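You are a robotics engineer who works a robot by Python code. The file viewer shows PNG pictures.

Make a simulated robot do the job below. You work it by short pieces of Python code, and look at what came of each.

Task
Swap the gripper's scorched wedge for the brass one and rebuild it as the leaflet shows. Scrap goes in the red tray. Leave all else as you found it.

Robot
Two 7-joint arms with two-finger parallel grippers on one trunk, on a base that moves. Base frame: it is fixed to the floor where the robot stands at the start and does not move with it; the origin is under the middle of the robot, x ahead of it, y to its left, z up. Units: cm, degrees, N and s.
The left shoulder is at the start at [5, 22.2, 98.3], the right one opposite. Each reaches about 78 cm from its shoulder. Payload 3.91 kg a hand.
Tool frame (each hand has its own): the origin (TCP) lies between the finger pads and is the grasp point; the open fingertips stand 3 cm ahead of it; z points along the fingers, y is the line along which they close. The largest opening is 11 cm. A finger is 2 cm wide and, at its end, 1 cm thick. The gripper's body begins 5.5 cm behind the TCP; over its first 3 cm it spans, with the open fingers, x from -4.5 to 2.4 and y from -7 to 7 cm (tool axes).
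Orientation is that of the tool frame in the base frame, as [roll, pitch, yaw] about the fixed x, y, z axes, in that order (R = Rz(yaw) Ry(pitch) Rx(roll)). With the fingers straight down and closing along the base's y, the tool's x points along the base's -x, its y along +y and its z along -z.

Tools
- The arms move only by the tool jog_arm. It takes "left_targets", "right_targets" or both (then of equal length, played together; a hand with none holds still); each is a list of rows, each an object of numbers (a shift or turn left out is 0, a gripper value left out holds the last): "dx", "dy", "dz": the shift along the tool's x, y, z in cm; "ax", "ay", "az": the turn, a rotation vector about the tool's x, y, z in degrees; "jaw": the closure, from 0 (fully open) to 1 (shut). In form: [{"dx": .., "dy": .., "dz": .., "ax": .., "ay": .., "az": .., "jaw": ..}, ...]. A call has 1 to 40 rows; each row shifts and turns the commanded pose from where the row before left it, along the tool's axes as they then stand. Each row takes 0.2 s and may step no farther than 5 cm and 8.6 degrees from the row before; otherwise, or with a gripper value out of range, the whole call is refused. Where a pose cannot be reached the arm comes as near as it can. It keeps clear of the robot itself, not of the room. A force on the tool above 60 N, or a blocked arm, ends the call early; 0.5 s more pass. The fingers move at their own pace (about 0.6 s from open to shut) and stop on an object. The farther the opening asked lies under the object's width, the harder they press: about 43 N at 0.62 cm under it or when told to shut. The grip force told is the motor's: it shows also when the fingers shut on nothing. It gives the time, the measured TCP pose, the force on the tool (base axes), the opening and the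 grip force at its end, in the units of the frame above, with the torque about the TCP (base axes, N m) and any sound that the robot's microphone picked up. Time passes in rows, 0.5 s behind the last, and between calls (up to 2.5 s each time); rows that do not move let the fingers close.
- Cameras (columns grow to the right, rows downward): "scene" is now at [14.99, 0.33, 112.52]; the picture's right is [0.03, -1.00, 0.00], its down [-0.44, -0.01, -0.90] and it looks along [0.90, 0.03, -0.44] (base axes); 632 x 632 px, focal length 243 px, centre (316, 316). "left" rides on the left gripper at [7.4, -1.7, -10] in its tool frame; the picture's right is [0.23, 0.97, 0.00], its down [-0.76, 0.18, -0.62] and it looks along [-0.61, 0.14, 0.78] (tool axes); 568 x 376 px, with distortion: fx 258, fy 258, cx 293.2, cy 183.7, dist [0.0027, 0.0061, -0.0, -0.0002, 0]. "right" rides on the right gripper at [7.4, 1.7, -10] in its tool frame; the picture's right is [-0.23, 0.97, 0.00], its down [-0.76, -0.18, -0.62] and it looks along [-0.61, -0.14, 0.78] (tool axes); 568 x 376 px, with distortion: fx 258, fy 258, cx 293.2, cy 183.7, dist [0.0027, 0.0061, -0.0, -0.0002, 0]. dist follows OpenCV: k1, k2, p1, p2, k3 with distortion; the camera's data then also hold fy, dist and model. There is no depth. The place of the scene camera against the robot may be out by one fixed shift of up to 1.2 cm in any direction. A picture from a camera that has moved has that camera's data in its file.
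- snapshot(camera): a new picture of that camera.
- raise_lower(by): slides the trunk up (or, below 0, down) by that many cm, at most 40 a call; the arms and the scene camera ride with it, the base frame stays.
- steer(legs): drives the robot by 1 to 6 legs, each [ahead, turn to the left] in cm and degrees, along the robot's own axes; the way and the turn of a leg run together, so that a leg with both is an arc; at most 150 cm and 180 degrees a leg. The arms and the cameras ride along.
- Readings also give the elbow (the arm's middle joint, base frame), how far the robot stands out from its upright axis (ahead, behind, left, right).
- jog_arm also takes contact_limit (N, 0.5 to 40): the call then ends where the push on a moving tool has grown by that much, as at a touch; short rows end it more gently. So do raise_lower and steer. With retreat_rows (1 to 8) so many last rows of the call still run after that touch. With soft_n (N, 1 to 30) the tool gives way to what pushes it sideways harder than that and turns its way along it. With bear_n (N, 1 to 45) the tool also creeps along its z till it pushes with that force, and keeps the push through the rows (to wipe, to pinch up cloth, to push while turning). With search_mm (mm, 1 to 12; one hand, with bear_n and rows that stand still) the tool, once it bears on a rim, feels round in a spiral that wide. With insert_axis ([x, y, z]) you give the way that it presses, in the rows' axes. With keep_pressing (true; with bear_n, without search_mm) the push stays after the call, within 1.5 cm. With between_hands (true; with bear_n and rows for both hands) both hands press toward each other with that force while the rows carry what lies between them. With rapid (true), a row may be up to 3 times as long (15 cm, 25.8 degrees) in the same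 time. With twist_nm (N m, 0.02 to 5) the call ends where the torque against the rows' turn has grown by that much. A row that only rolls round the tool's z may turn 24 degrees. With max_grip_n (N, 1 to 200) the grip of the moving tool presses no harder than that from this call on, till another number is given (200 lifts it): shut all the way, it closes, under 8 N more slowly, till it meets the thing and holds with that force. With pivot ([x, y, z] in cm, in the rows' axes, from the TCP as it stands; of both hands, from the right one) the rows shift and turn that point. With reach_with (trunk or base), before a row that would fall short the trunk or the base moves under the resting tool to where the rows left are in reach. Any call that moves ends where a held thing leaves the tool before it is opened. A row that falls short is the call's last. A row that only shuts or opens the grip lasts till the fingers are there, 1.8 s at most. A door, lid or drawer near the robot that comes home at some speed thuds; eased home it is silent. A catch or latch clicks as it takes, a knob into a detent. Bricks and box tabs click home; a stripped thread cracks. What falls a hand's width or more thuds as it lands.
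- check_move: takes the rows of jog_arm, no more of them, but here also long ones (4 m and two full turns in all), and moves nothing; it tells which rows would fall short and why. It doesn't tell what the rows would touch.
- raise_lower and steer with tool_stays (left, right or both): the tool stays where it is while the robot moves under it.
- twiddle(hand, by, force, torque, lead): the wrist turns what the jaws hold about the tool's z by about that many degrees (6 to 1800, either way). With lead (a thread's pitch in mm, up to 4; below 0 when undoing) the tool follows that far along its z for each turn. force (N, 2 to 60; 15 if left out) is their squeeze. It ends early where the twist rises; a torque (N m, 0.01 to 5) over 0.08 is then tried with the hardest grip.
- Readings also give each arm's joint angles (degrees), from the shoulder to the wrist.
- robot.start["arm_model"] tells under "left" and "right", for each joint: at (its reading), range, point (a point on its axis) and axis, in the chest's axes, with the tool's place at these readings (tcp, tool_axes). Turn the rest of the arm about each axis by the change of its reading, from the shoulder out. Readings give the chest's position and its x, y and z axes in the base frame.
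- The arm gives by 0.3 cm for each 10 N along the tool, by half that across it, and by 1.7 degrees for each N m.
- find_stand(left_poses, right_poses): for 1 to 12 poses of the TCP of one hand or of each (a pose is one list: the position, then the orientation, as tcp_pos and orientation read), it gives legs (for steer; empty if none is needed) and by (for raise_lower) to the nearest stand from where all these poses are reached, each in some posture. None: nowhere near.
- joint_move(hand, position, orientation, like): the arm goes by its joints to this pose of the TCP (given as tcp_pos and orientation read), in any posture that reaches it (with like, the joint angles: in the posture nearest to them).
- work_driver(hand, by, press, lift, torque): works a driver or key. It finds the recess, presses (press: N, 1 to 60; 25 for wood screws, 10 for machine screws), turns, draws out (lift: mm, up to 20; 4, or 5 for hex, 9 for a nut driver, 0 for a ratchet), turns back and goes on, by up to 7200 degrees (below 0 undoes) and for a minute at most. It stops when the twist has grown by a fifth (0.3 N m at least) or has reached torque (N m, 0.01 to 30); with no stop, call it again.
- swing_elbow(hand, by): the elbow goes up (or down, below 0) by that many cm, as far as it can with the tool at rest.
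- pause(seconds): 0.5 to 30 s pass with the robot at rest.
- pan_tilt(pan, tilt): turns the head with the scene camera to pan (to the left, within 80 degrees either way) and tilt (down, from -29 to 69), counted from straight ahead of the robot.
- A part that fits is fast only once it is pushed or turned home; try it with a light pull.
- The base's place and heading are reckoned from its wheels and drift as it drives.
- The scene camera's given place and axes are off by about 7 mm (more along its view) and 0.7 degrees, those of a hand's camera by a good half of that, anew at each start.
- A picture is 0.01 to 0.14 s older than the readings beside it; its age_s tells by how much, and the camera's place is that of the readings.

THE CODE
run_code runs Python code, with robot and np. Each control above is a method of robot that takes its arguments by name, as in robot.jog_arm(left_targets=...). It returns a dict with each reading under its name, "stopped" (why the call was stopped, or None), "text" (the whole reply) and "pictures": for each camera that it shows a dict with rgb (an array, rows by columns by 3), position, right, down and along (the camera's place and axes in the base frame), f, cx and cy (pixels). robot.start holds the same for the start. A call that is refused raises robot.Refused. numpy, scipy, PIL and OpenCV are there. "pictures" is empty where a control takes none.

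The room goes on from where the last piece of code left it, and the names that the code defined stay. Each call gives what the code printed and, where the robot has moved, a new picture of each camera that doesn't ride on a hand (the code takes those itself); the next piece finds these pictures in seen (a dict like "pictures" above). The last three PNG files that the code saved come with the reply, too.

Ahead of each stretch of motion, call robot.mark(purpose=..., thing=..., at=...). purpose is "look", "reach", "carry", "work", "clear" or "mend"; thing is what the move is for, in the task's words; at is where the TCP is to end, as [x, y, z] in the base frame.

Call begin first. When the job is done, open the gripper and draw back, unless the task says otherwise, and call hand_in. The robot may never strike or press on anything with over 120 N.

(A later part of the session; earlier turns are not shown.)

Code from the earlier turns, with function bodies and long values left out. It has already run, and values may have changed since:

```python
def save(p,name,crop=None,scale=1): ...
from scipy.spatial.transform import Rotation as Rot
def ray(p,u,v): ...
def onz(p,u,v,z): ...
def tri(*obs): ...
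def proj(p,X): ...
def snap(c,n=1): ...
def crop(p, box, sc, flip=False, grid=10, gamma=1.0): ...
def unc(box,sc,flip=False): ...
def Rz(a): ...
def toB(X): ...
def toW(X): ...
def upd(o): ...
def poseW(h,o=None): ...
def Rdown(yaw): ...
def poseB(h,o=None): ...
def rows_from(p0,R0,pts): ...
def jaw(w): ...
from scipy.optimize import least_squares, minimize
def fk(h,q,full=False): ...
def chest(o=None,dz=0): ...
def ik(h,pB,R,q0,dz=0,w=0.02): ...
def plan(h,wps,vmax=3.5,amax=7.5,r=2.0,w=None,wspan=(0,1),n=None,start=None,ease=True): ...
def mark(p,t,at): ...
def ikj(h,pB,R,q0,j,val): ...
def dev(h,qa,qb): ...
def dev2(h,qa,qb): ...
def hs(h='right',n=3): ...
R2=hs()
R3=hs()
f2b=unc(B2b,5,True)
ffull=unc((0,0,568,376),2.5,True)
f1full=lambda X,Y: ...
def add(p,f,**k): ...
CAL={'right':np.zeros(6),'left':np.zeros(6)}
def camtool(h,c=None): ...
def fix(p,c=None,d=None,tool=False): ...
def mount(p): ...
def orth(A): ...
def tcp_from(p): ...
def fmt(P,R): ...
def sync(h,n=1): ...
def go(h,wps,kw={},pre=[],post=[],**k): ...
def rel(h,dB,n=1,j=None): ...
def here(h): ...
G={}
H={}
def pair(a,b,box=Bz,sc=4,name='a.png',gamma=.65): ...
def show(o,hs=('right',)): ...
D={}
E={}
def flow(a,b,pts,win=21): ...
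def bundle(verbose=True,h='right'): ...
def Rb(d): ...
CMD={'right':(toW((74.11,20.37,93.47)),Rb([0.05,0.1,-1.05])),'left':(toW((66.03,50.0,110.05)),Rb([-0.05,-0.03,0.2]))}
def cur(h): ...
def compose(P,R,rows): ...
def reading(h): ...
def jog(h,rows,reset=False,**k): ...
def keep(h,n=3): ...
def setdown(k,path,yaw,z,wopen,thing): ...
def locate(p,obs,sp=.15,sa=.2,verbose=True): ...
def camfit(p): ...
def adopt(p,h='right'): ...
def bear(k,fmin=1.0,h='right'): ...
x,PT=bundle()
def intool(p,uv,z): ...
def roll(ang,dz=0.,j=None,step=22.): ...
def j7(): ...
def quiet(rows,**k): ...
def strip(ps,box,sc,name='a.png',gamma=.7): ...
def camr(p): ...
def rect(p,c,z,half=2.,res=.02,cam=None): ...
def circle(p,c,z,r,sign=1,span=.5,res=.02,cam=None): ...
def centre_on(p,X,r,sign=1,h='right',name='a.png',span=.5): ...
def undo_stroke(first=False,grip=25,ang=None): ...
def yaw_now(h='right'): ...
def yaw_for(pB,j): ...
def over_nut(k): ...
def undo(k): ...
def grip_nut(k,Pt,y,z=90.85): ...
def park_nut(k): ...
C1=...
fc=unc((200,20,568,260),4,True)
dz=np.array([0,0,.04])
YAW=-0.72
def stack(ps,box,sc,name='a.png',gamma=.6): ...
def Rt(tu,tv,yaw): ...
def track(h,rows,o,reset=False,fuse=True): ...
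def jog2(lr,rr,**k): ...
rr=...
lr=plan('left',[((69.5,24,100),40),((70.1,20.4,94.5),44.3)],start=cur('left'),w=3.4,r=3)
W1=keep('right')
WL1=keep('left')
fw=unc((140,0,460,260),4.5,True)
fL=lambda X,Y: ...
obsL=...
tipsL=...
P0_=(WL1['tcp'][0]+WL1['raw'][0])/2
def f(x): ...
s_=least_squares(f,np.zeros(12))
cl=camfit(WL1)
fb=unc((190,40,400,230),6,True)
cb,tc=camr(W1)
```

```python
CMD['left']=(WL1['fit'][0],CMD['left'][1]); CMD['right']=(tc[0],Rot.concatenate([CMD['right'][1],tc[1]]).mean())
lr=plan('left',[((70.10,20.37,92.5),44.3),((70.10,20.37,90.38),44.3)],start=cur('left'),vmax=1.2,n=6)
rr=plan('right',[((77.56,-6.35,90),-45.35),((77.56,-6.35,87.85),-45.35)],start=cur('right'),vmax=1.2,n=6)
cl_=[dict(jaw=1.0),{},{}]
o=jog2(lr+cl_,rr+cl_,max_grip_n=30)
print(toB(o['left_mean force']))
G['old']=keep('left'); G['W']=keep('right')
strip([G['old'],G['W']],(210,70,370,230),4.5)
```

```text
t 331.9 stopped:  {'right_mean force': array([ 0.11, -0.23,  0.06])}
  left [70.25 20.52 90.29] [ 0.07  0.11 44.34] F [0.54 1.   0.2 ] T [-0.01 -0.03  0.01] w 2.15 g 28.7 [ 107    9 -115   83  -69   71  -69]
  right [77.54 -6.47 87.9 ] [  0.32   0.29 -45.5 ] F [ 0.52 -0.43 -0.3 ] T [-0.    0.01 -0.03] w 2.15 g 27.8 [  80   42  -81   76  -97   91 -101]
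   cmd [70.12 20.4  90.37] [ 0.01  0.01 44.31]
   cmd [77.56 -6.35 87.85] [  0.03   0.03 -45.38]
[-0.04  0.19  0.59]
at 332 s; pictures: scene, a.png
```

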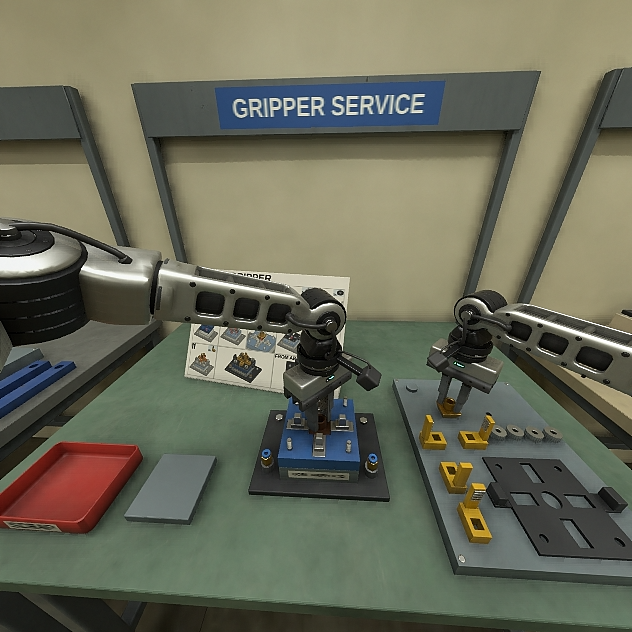

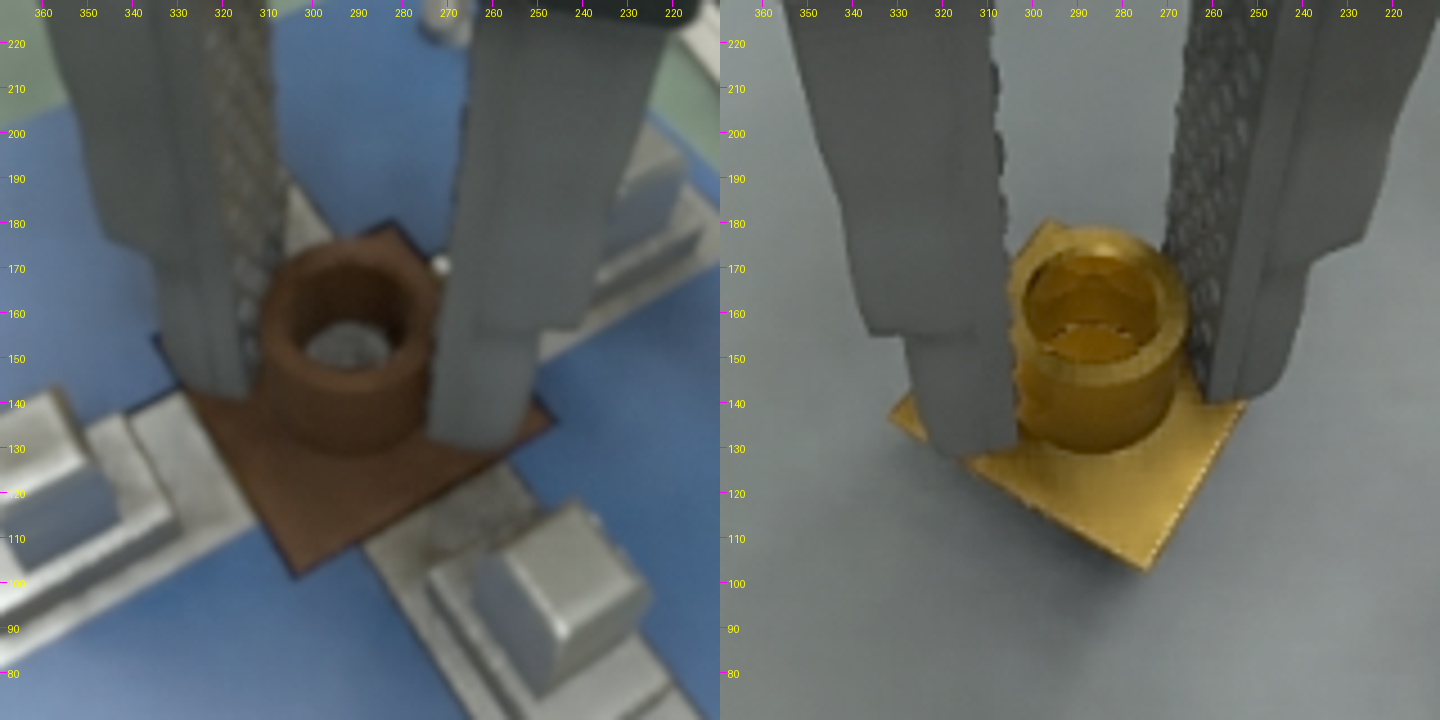

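```python
mark('carry','scorched wedge (left hand), brass wedge (right hand)',(70.1,20.4,93.4))
o=jog2(rel('left',(0,0,3.0),6)+[{},{}],rel('right',(0,0,3.0),6)+[{},{}],contact_limit=12)
print(toB(o['left_mean force']))
H['old']=keep('left'); H['W']=keep('right')
strip([H['old'],H['W']],(210,40,370,230),4.5)
S=snap('scene',3); save(S,'b.png',(240,370,480,510),6)
# tray
print([toB(onz(S,u,v,82.2)) for u,v in [(60,443),(141,445),(82,521),(0,513)]])
save(S,'c.png',(0,420,240,560),5)
```

```text
t 333.7 stopped:  {'right_mean force': array([ 0.15,  0.01, -1.19])}
  left [70.14 20.48 93.34] [ 0.1   0.15 44.45] F [ 0.5   0.11 -2.  ] T [-0.01 -0.03 -0.01] w 2.15 g 28.8 [ 110   10 -113   83  -67   74  -69]
  right [77.54 -6.39 90.72] [  0.3    0.46 -45.48] F [-0.77 -0.23 -2.  ] T [ 0.    0.   -0.03] w 2.15 g 27.3 [  83   42  -80   76  -96   94 -101]
   cmd [70.12 20.43 93.37] [ 0.03  0.02 44.32]
   cmd [77.55 -6.37 90.84] [  0.05   0.06 -45.4 ]
[-0.09 -0.38 -1.64]
[array([68.35, 70.15, 82.2 ]), array([68.47, 54.46, 82.2 ]), array([56.47, 54.85, 82.2 ]), array([57.01, 67.9 , 82.2 ])]
at 334 s; pictures: scene, a.png, b.png, c.png
```

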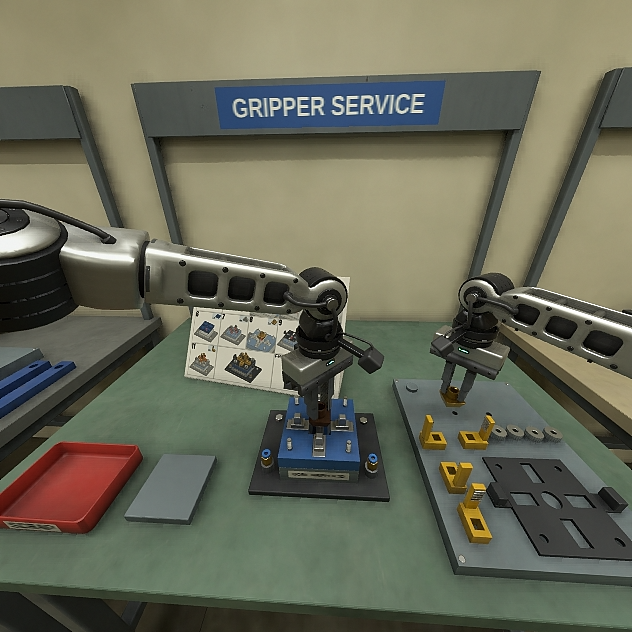

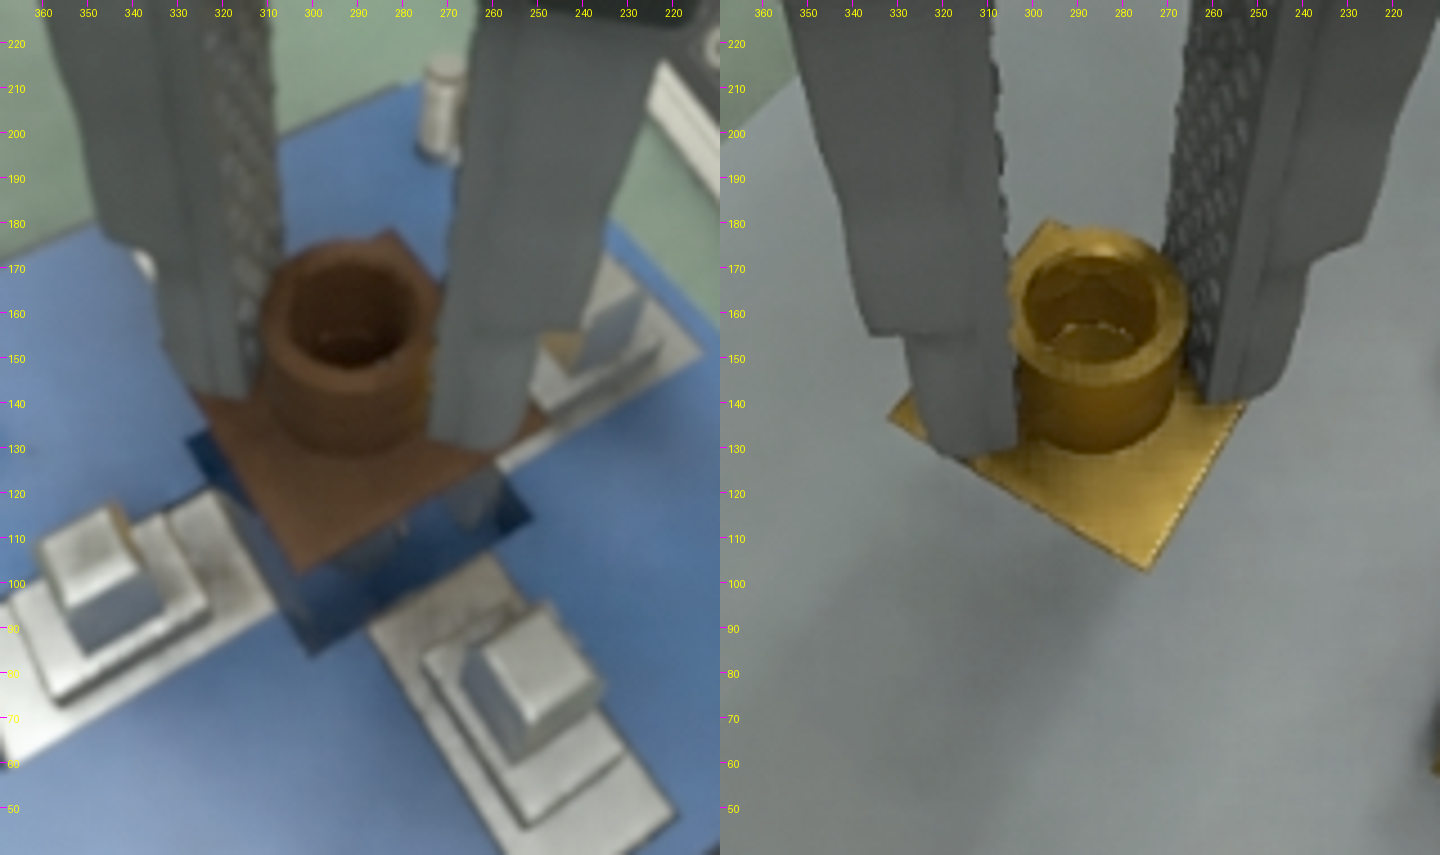

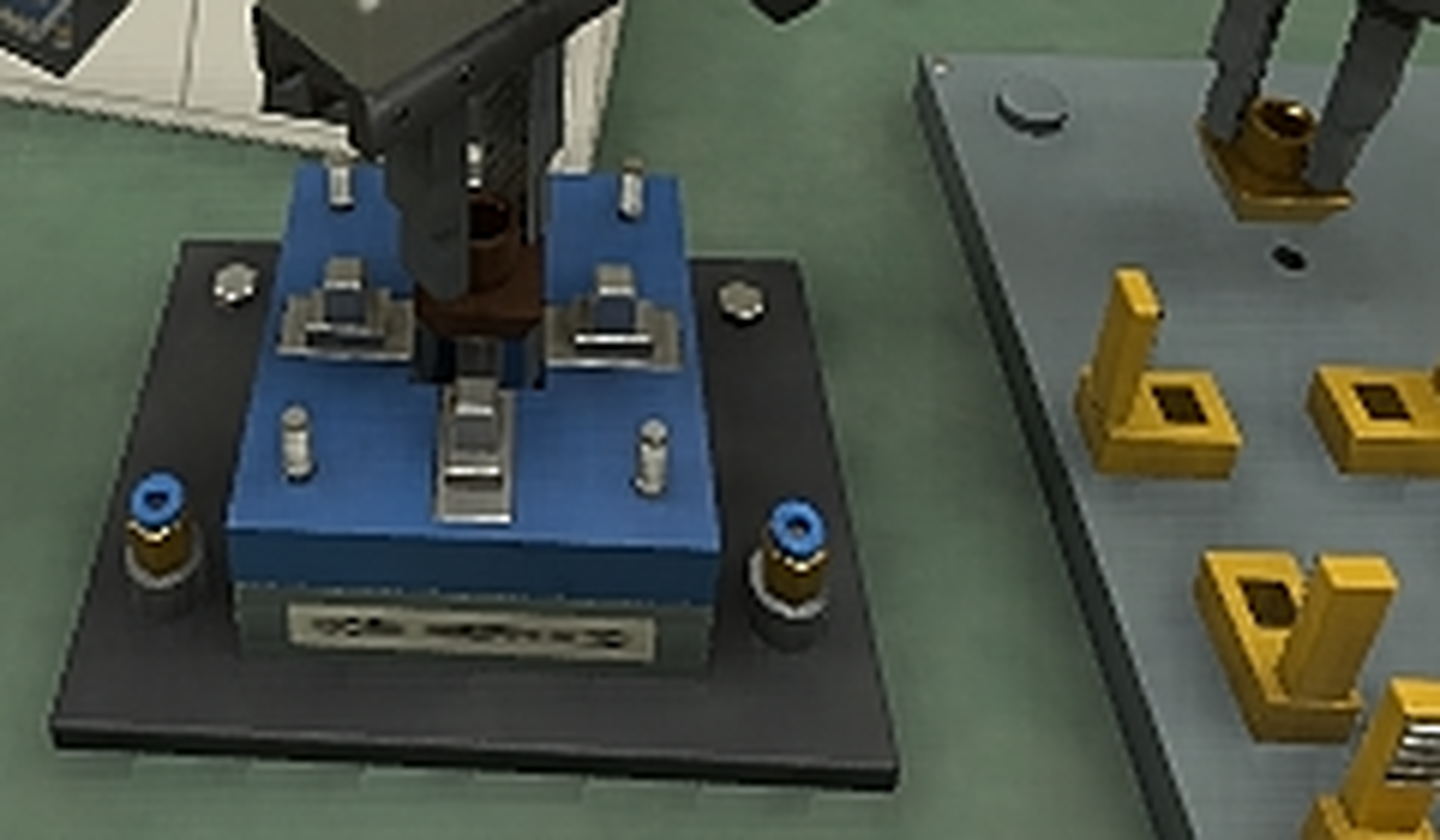

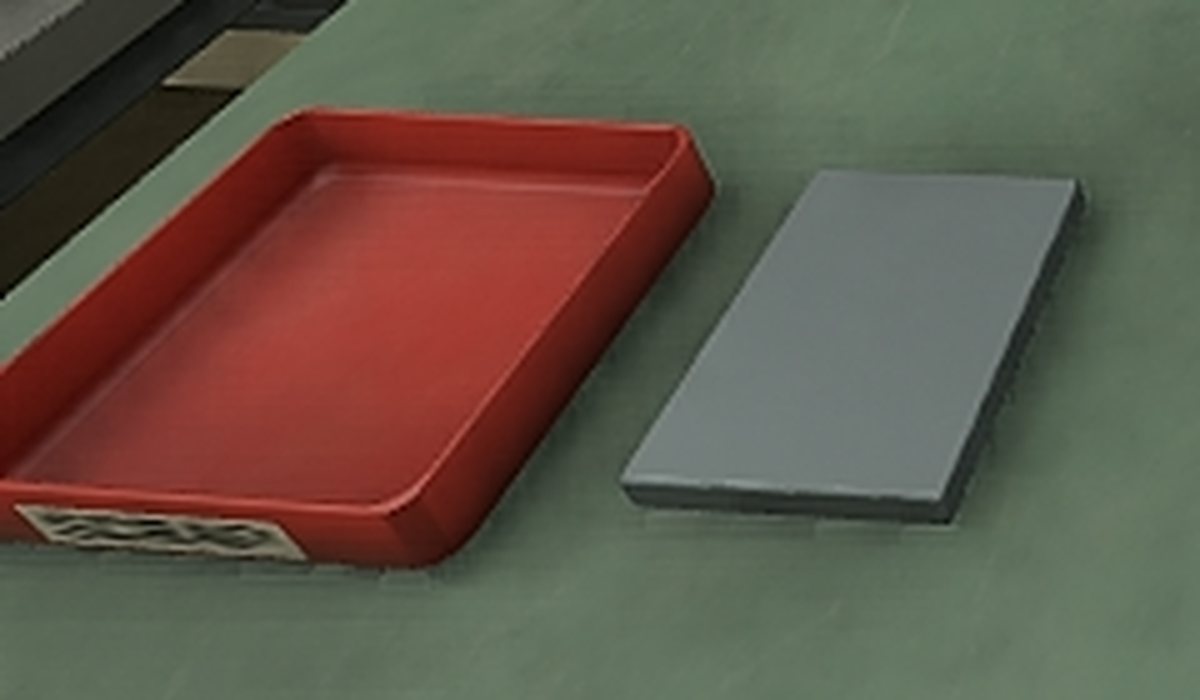

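```python
mark('carry','scorched wedge to the red tray',(62.4,61.5,85.6))
lr=plan('left',[((70.1,20.4,97),44.3),((63,56,95),44.3),((62.4,61.5,91),44.3),((62.4,61.5,86.6),44.3)],start=cur('left'),r=2.5)
rr=plan('right',[((77.55,-6.37,96.5),-45.5),((75,3,97),-45.6)],start=cur('right'),r=2.5,n=len(lr))
o=jog2(lr,rr)
S=snap('scene',3); save(S,'b.png',(260,385,380,485),10)
o=jog('left',[dict(dz=.2)]*9+[{},{}],contact_limit=3)
q=keep('left'); crop(q,(100,0,480,260),3,True,gamma=.8).save('a.png')
```

```text
t 337.7 stopped:  
  left [62.29 61.59 86.34] [-0.03 -0.09 44.46] F [ 0.42  0.29 -1.6 ] T [ 0.   -0.01  0.01] w 2.15 g 29.0 [ 114   80 -126  105  -89   77 -112]
  right [74.93  2.95 96.77] [  0.23   0.39 -45.63] F [ 0.16 -0.37 -1.2 ] T [ 0.02 -0.01  0.  ] w 2.15 g 27.6 [ 89  34 -77  84 -92 102 -85]
   cmd [62.38 61.51 86.57] [ 0.   -0.01 44.31]
   cmd [75.    3.   96.97] [  0.02   0.03 -45.61]
t 339.8 stopped: stopped in row 8 (left hand): the force on the tool changed by as much as was asked; the commanded pose now li 
  left [62.43 61.57 85.46] [-0.03 -0.17 44.45] F [ 0.93 -0.13  1.1 ] T [ 0.01  0.08 -0.01] w 2.15 g 28.5 [ 112   79 -126  105  -90   75 -112]
   cmd [62.39 61.53 85.45] [ 0.01 -0.03 44.32]
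at 340 s; pictures: scene, b.png, a.png
```

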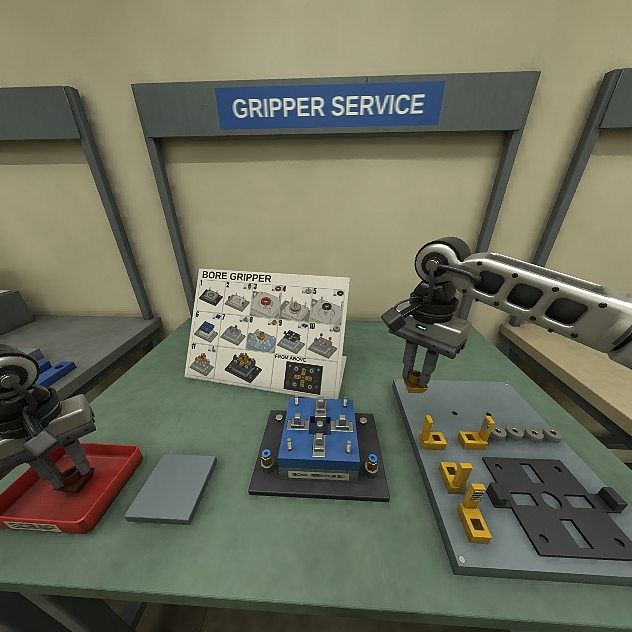

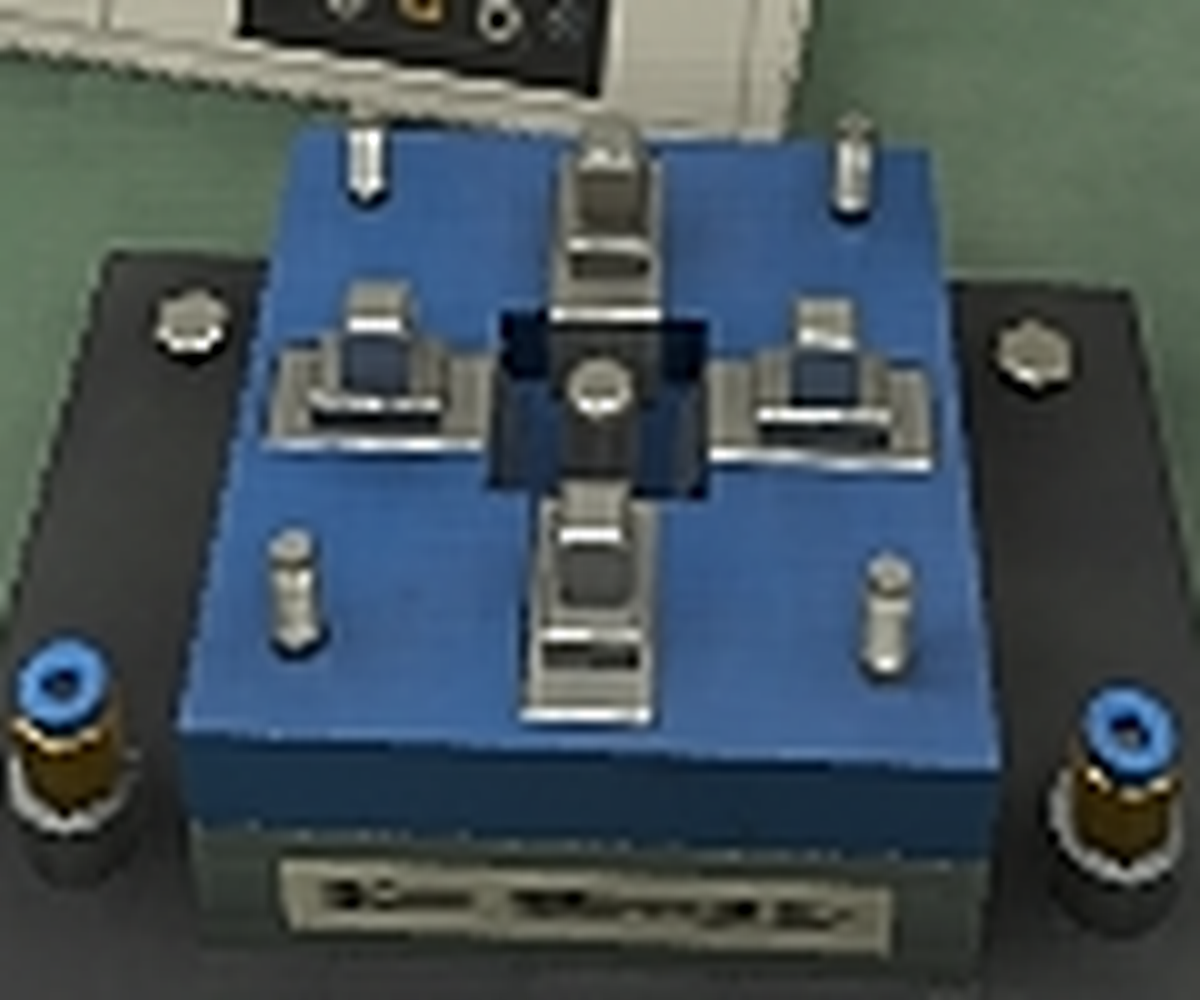

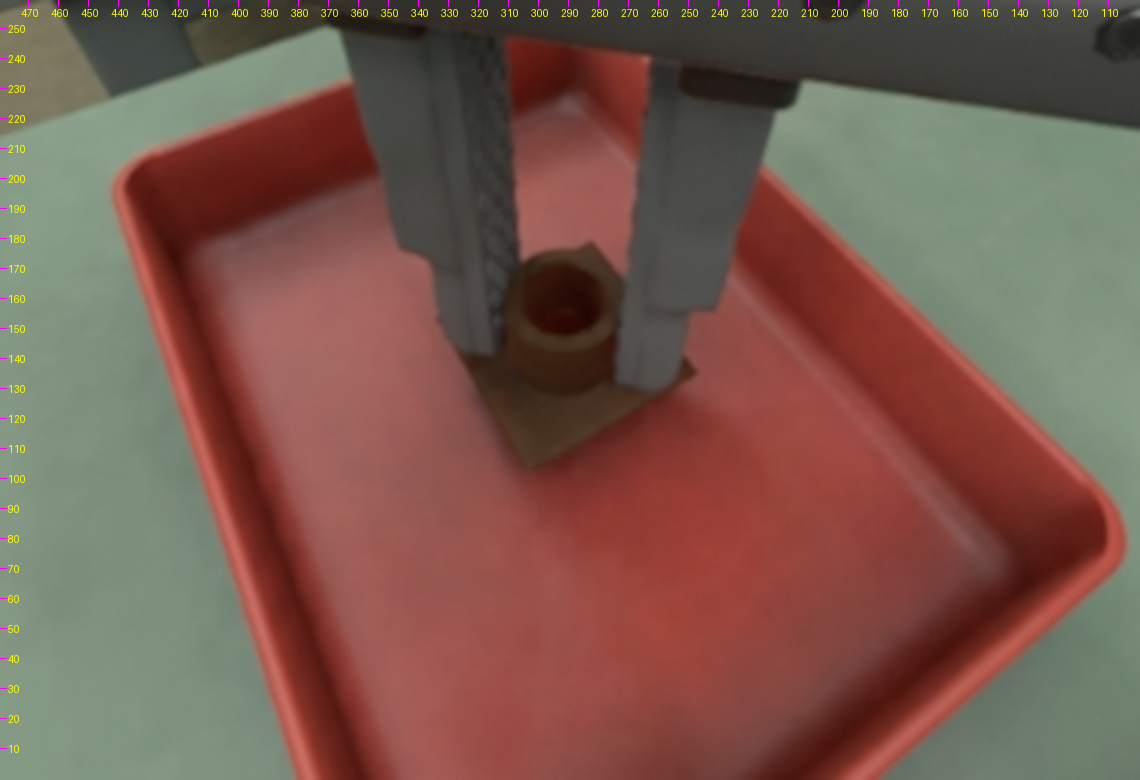

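```python
mark('carry','brass wedge (left hand lets go of the scorched one)',(70.1,20.4,90.3))
lr=[dict(jaw=jaw(4.5)),{}]+plan('left',[((62.4,61.5,93),44.3),((62.4,58,104),44.3)],start=cur('left'),r=3)
rr=plan('right',[((70.1,20.4,97),-45.72),((70.1,20.4,93.6),-45.72)],start=cur('right'),r=2,n=len(lr))
o=jog2(lr,rr)
W2=keep('right'); crop(W2,(130,0,450,260),4.5,True,gamma=.7).save('a.png')
```

```text
t 342.3 stopped:  
  left [ 62.42  58.05 104.05] [-0.06 -0.09 44.49] F [ 1.1 -0.5 -0.1] T [-0.01  0.03  0.01] w 4.53 g 0.0 [ 127   74 -108  105  -76  104 -106]
  right [70.06 20.58 93.54] [  0.34   0.38 -45.58] F [ 0.    0.98 -1.4 ] T [-0.01 -0.    0.  ] w 2.15 g 27.2 [ 86  11 -81  83 -94  98 -64]
   cmd [ 62.4   58.01 104.  ] [ 0.   -0.01 44.31]
   cmd [70.09 20.42 93.59] [  0.03   0.04 -45.7 ]
at 342 s; pictures: scene, a.png
```

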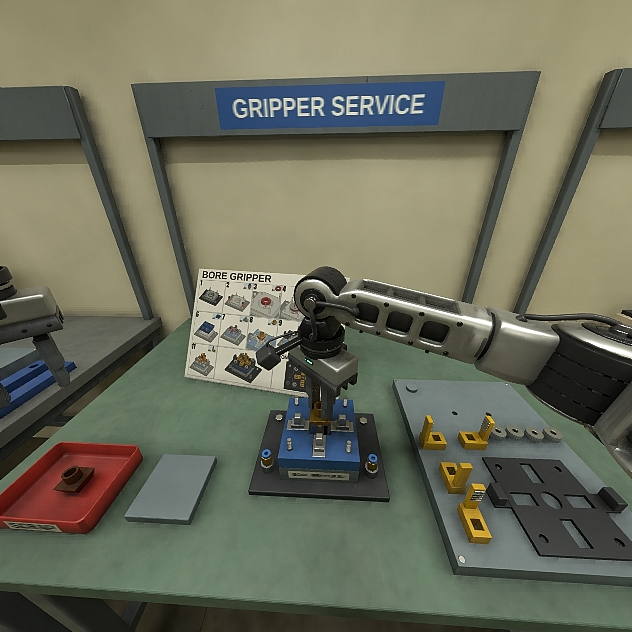

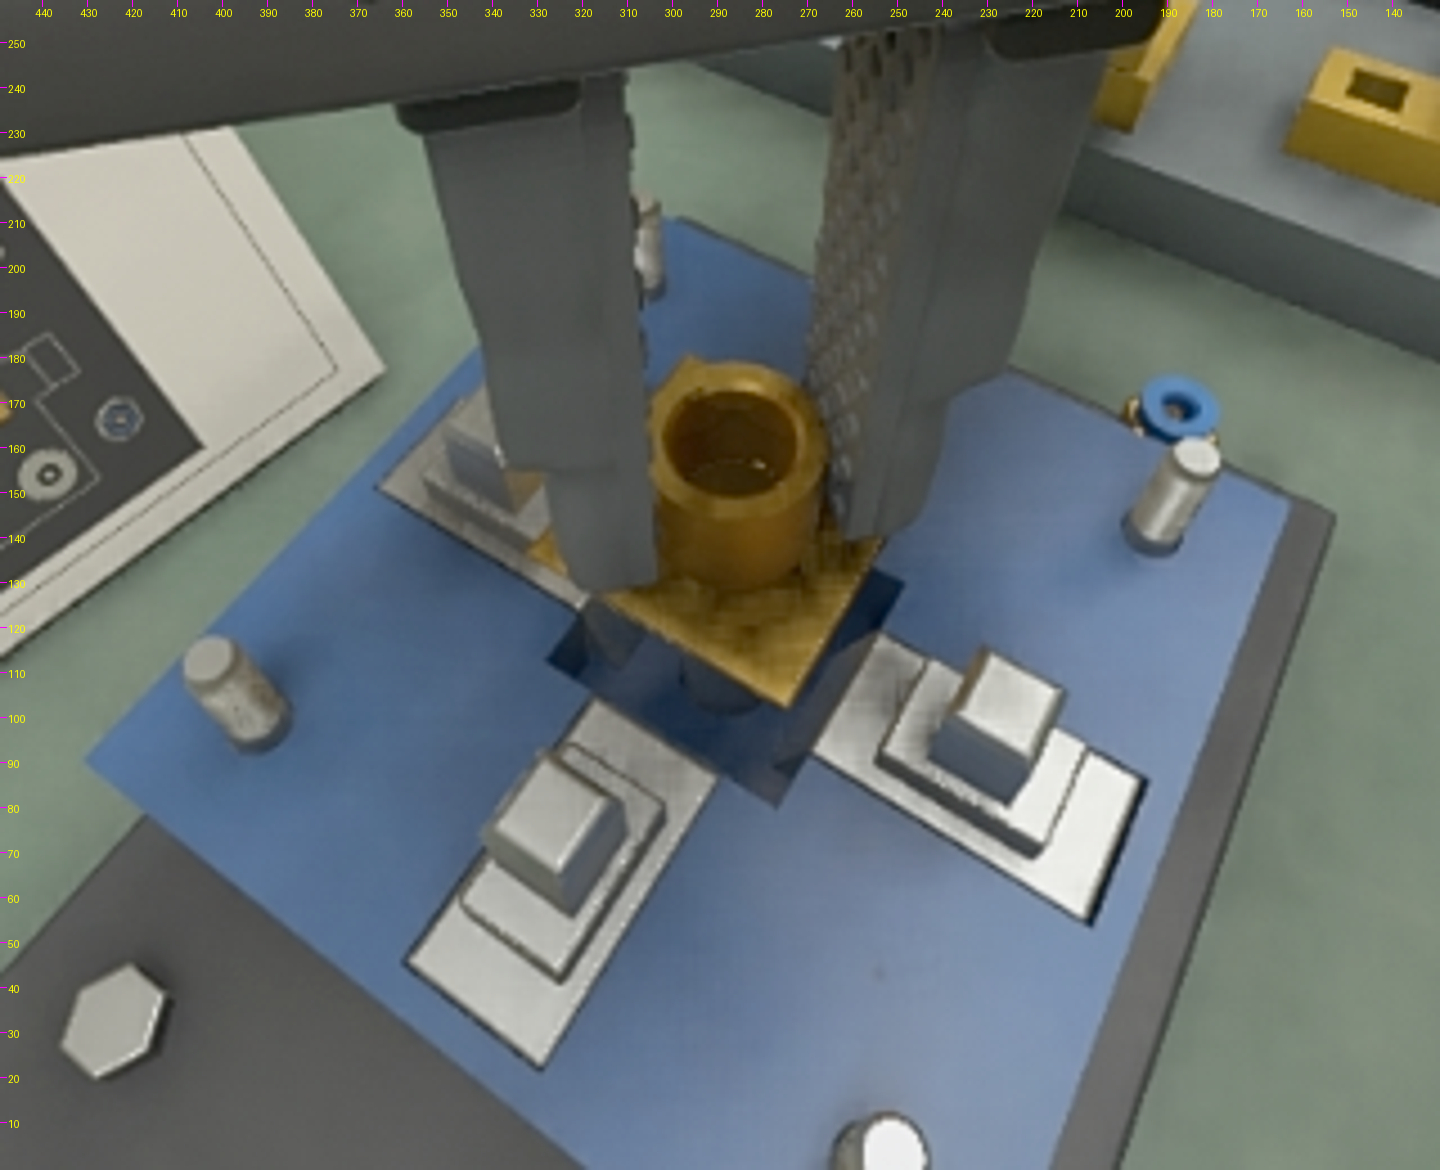

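```python
fw2=unc((130,0,450,260),4.5,True)
locate(W2,[(PT['nFR']+dz,fw2(1197,456)),(PT['nBL']+dz,fw2(210,661)),(PT['nFL']+dz,fw2(895,1156)),(PT['blueR'],fw2(1179,407))])
c2=camfit(W2)
for z in (86.9,87.0):
    pc=np.array([toB(onz(c2,*fw2(*xy),z))[:2] for xy in [(546,659),(778,808),(905,584)]]); print('pocket',pc.tolist(),(pc[0]+pc[2])/2)
    print('housing',toB(onz(c2,*fw2(85,763),z)),toB(onz(c2,*fw2(1292,500),z)))
# wedge in tool frame, from the picture at the pick (clear background)
fk_=unc((210,40,370,230),4.5,True)
cn=[fk_(1048-720,218),fk_(887-720,417),fk_(1148-720,573)]
for z in (3.35,3.45,3.55):
    a=np.array([intool(H['W'],uv,z)[:2] for uv in cn]); print(z,'corners',a.round(2).tolist(),'ctr',(a[0]+a[2])/2,'diag',np.linalg.norm(a[0]-a[2])/2**.5,np.degrees(np.arctan2(*(a[2]-a[0])[::-1])))
for z in (1.8,1.9,2.0): print(z,intool(H['W'],fk_(1091-720,309),z))
print(flow(H['W'],W2,[fk_(1091-720,309)],31)-fk_(1091-720,309))
```

```text
fit [70.1 20.4 93.7] [  0.46   0.42 -45.61] res [-0.2  0.   0.2  0.1 -0.1  0.1  0.1 -0.2]
pocket [[72.08359451096813, 22.291149672562614], [68.19349506964952, 22.363679810032448], [68.15408813714058, 18.508018955416897]] [70.12 20.4 ]
housing [76.6  26.78 86.9 ] [63.55 14.   86.9 ]
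pocket [[72.04891125767418, 22.319510599668234], [68.18303609710539, 22.391589080197306], [68.1438745579626, 18.55993805166133]] [70.1  20.44]
housing [76.53 26.78 87.  ] [63.57 14.08 87.  ]
3.35 corners [[-2.46, 0.02], [0.09, 2.57], [2.65, 0.02]] ctr [0.1  0.02] diag 3.6189100383668382 -0.05301972387193853
3.45 corners [[-2.54, 0.0], [0.03, 2.58], [2.62, -0.0]] ctr [0.04 0.  ] diag 3.6477688325878517 -0.053019723871936174
3.55 corners [[-2.62, -0.01], [-0.02, 2.58], [2.58, -0.02]] ctr [-0.02 -0.01] diag 3.676627626808866 -0.05301972387194118
1.8 [0.12 0.07 1.8 ]
1.9 [0.05 0.06 1.9 ]
2.0 [-0.01  0.04  2.  ]
[[-0.06 -0.02]]
at 342 s; pictures: none, as the robot has not moved
```

```python
CMD['right']=W2['fit']
RW=Rt(.35,.35,-45.7)
o=go('right',[((70.11,20.40,92.5),RW),((70.11,20.40,90.0),RW)],n=14,ease=False,post=[{},{}],kw=dict(contact_limit=6))
W3=keep('right'); crop(W3,(130,0,450,260),4.5,True,gamma=.7).save('a.png')
```

```text
t 345.8 stopped: stopped in row 15 (right hand): the force on the tool changed by as much as was asked; the commanded pose now  
  right [70.15 20.34 90.44] [  0.23   0.28 -45.6 ] F [-0.75 -0.77  0.1 ] T [0.01 0.04 0.03] w 2.15 g 27.8 [ 84  12 -83  83 -97  94 -64]
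   cmd [70.11 20.4  90.45] [  0.34   0.34 -45.69]
at 346 s; pictures: scene, a.png
```

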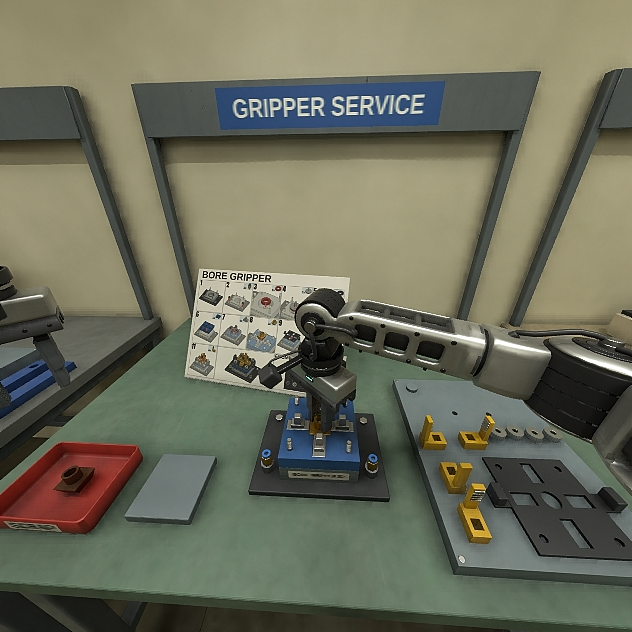

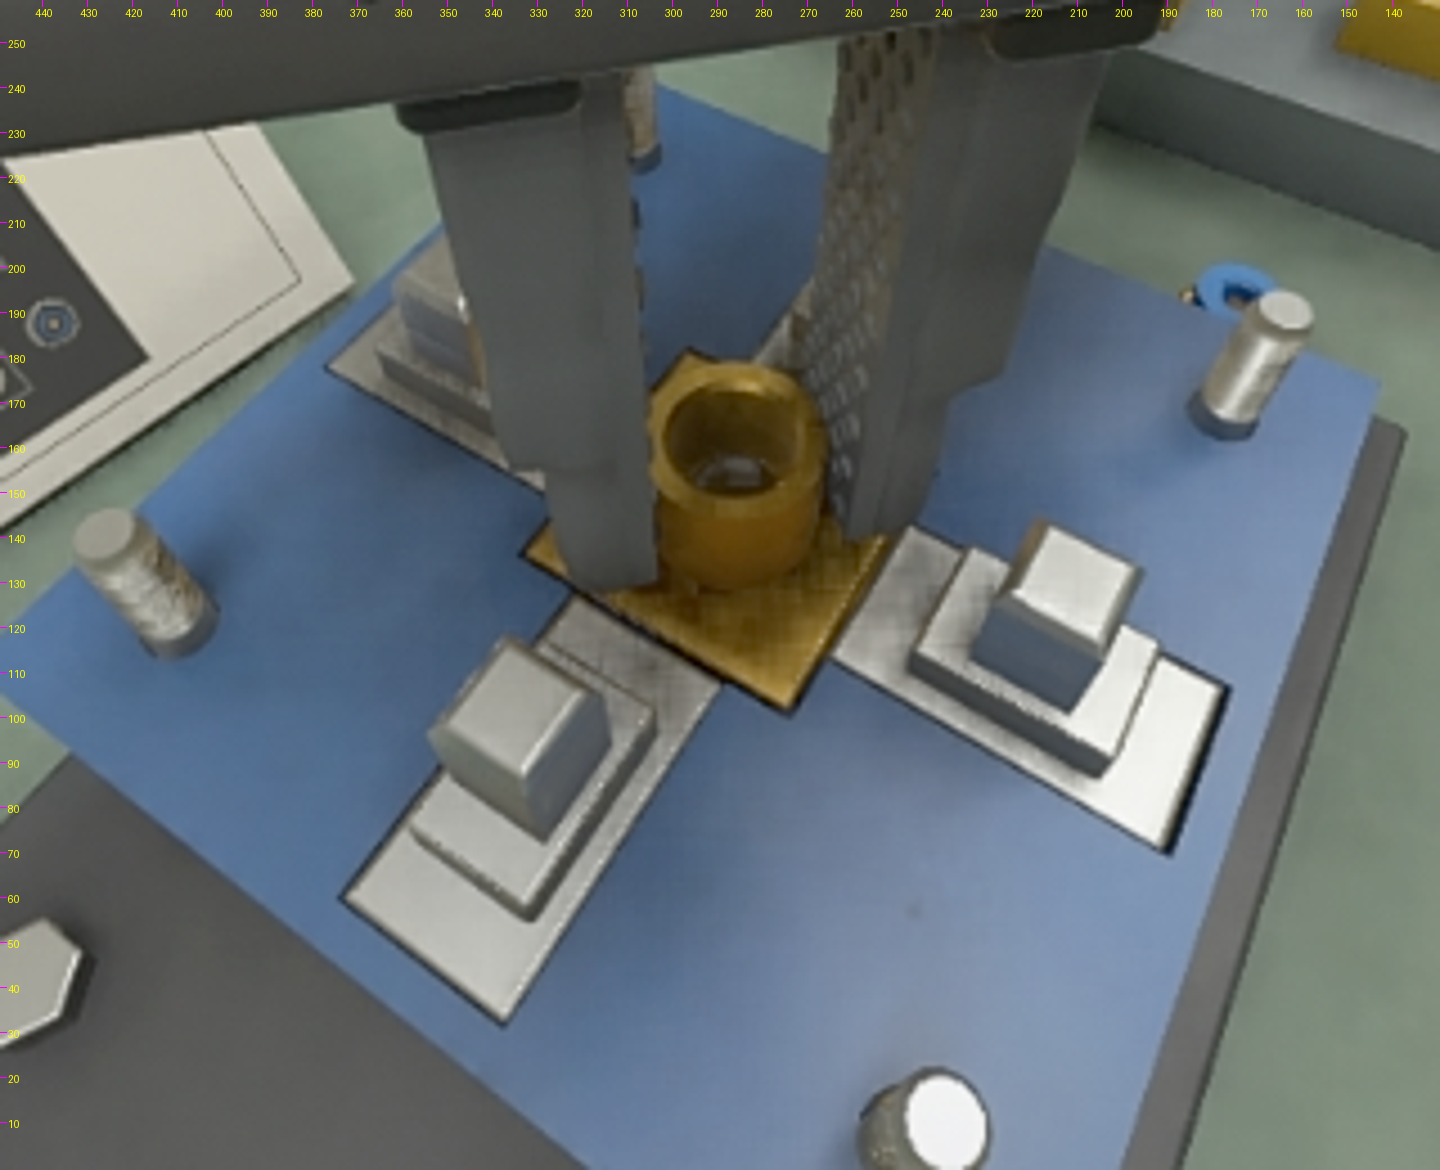

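```python
locate(W3,[(PT['nFR']+dz,fw2(1286,313)),(PT['nBL']+dz,fw2(104,537)),(PT['nFL']+dz,fw2(946,1118))])
mark('work','brass wedge',(70.1,20.4,90.35))
o=jog('right',[dict(dz=.2),dict(dz=.2),{},{},{}])
W4=keep('right')
pts=[fw2(1286,313),fw2(104,537),fw2(946,1118),fw2(1165,852),fw2(503,1024),fw2(790,706),fw2(730,440)]
print((flow(W3,W4,pts,15)-pts).round(2).tolist())
# old wedge's height, from the left pictures
fo=unc((210,70,370,230),4.5,True)
for z in (3.35,3.45,3.55):
    a=np.array([intool(G['old'],fo(*xy),z)[:2] for xy in [(392,222),(556,423),(297,577)]]); print('old',z,(a[0]+a[2])/2,np.linalg.norm(a[0]-a[2])/2**.5)
```

```text
fit [70.08 20.44 90.54] [  0.29   0.25 -45.64] res [ 0.6  0.4 -0.4  0.5 -0.1 -0.6]
t 346.9 stopped:  {'right_mean force': array([-0.35, -0.59,  8.48])}
  right [70.15 20.35 90.43] [  0.22   0.28 -45.6 ] F [ 0.08 -1.17  8.6 ] T [-0.1   0.07  0.01] w 2.15 g 27.4 [ 84  12 -83  82 -97  94 -64]
   cmd [70.11 20.4  90.05] [  0.34   0.34 -45.69]
[[-0.04, -0.02], [0.07, -0.05], [-0.1, -0.08], [-0.03, 0.08], [-0.02, 0.05], [-0.04, -0.02], [-0.16, -0.04]]
old 3.35 [0.26 0.02] 3.715475824439104
old 3.45 [0.21 0.04] 3.7440867508623703
old 3.55 [0.15 0.05] 3.772697677285638
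at 347 s; pictures: scene
```

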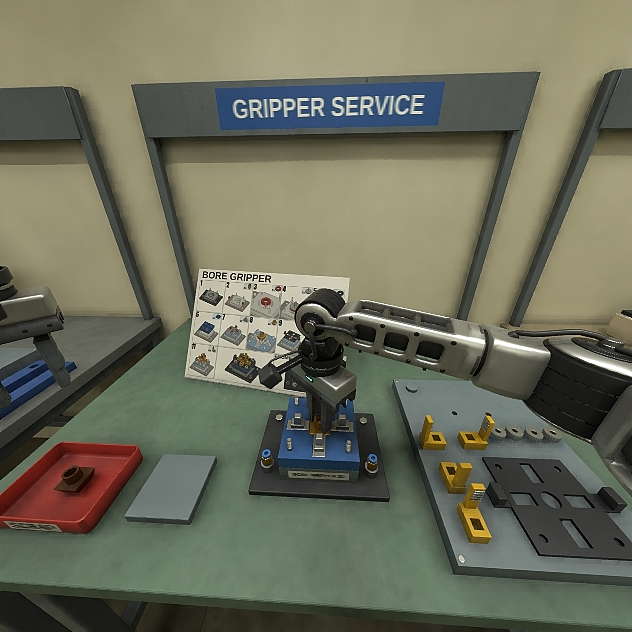

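```python
o=jog('right',[dict(dz=.22),dict(dz=.22),{},{}])
W5=keep('right'); print((flow(W3,W5,pts,15)-pts).round(2).tolist()); print([l for l in o['text'].split('\n') if 'sound' in l or 'click' in l])
```

```text
t 347.8 stopped:  {'right_mean force': array([-1.91, -3.75, 15.96])}
  right [70.14 20.36 90.43] [  0.3    0.18 -45.62] F [-1.41 -4.99 15.6 ] T [-0.09  0.13  0.01] w 2.15 g 28.0 [ 84  11 -83  82 -97  94 -64]
   cmd [70.11 20.4  89.61] [  0.34   0.34 -45.69]
[[-0.14, 0.17], [-0.0, -0.06], [-0.24, 0.23], [-0.27, 0.15], [-0.21, -0.02], [-0.09, 0.05], [-0.59, -0.09]]
[]
at 348 s; pictures: scene
```

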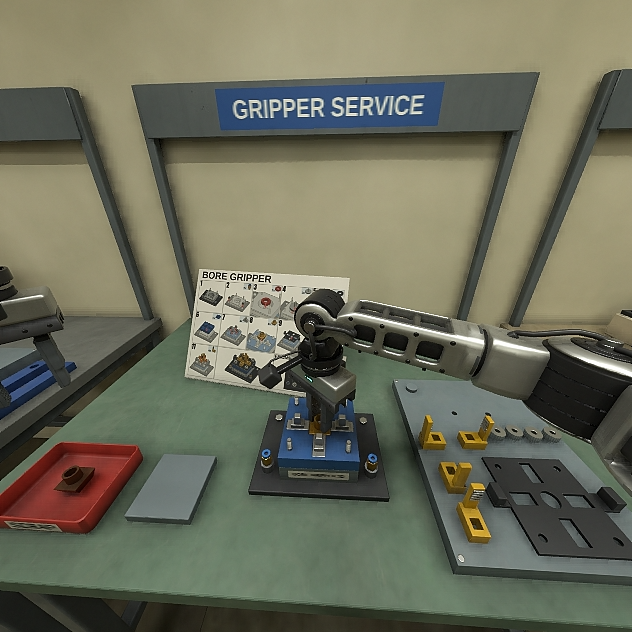

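```python
mark('clear','brass wedge',(70.0,12.2,95))
pre=[dict(dz=-.75),dict(jaw=jaw(3.2))]
P_,R_=compose(*cur('right'),pre)[-1]
rows=pre+plan('right',[((70.1,20.4,94.6),-45.7),((69.7,12.2,95),-10)],start=(P_,R_),r=1.5)
jog('right',rows)
W6=keep('right'); crop(W6,(200,20,568,260),4,True,gamma=.7).save('a.png')
```

```text
t 350.4 stopped:  
  right [69.71 12.22 94.97] [ 0.15 -0.05 -9.74] F [ 0.74  0.55 -0.1 ] T [0.   0.   0.03] w 3.23 g 0.1 [  87   26  -80   93  -92   99 -103]
   cmd [69.71 12.21 94.99] [ 0.01 -0.01 -9.97]
at 350 s; pictures: scene, a.png
```

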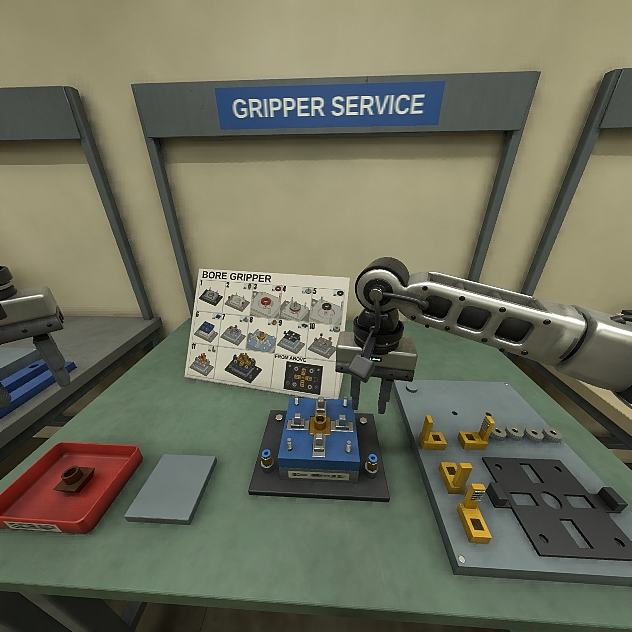

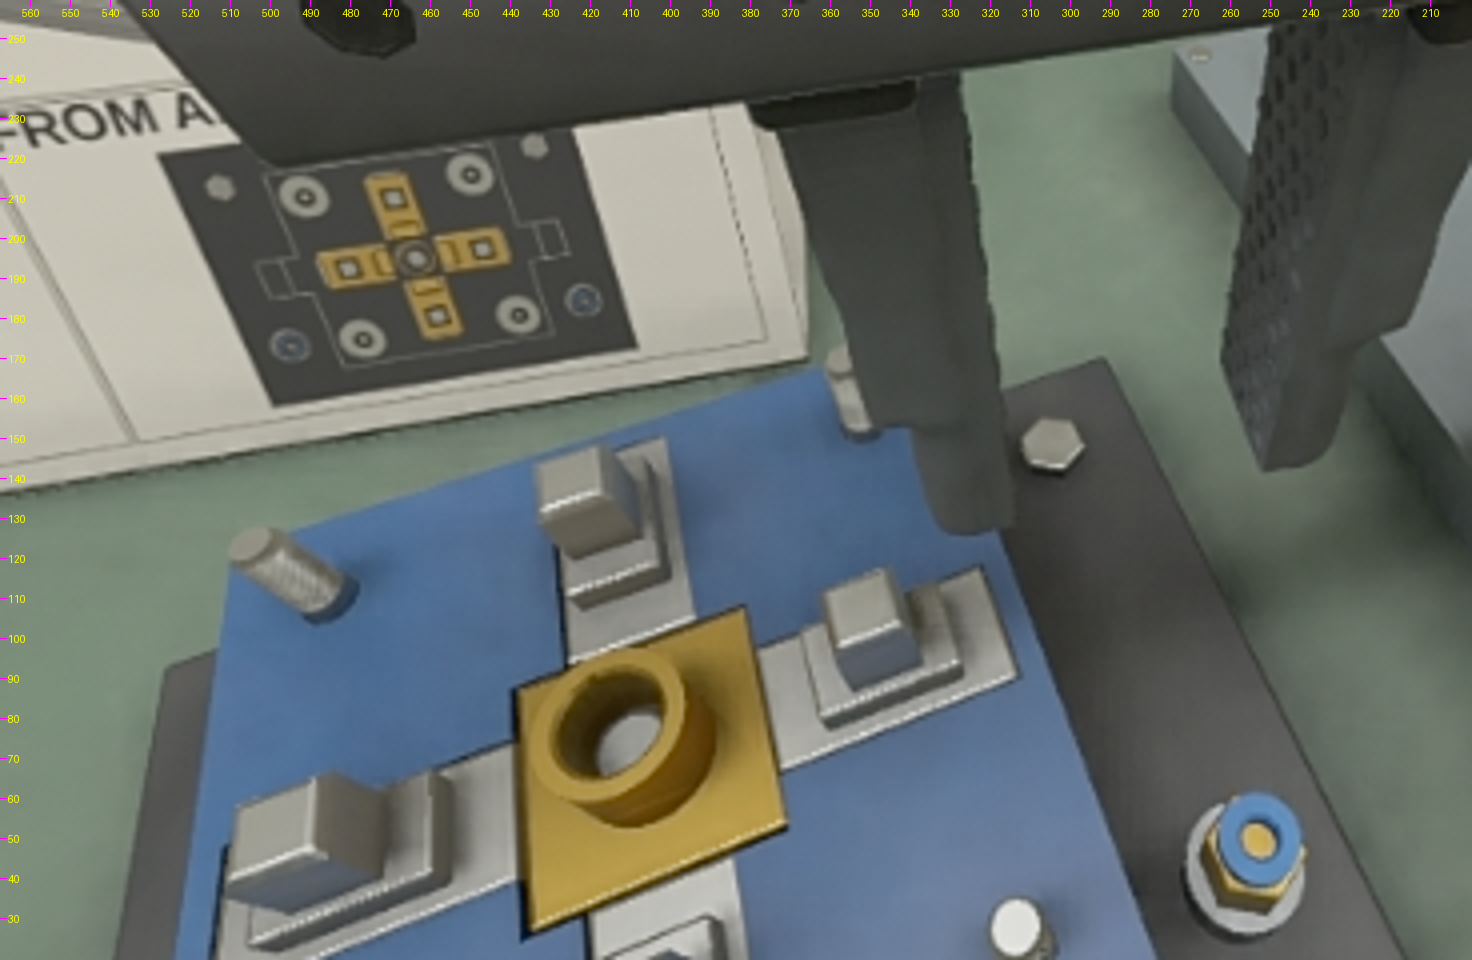

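```python
locate(W6,[(PT['nFR']+dz,fc(1015,926)),(PT['nBL']+dz,fc(255,547)),(PT['blueR'],fc(1259,838))])
def height(cam,uv,c=(70.11,20.41)):
    zs=np.linspace(86,90,401); d=[np.linalg.norm(toB(onz(cam,*uv,z))[:2]-c) for z in zs]; return zs[np.argmin(d)],min(d)
print('brass collar',height(camfit(W6),fc(608,724)),'old',height(camfit(C1),fc(551,612)))
mark('reach','cover',(60.97,-22.62,86.3))
go('right',[((66,-5,95.5),-3),((60.95,-22.68,93),YAW),((60.95,-22.68,88.8),YAW)],r=3,w=2.9)
C4=keep('right'); crop(C4,(200,0,568,260),3.5,True,gamma=.6).save('a.png')
```

```text
fit [69.69 12.27 95.19] [ 0.27 -0.07 -9.74] res [-0.1 -0.1  0.1  0.1 -0.   0. ]
brass collar (np.float64(88.52), np.float64(0.029802783316364396)) old (np.float64(88.47), np.float64(0.02258743312399909))
t 353.8 stopped:  
  right [ 60.89 -22.67  88.79] [-0.11  0.19 -0.72] F [-0.17  0.14 -0.1 ] T [ 0.02 -0.    0.02] w 2.93 g 0.0 [  73   86  -77  108  -92   87 -157]
   cmd [ 60.94 -22.67  88.8 ] [-0.02  0.02 -0.72]
at 354 s; pictures: scene, a.png
```

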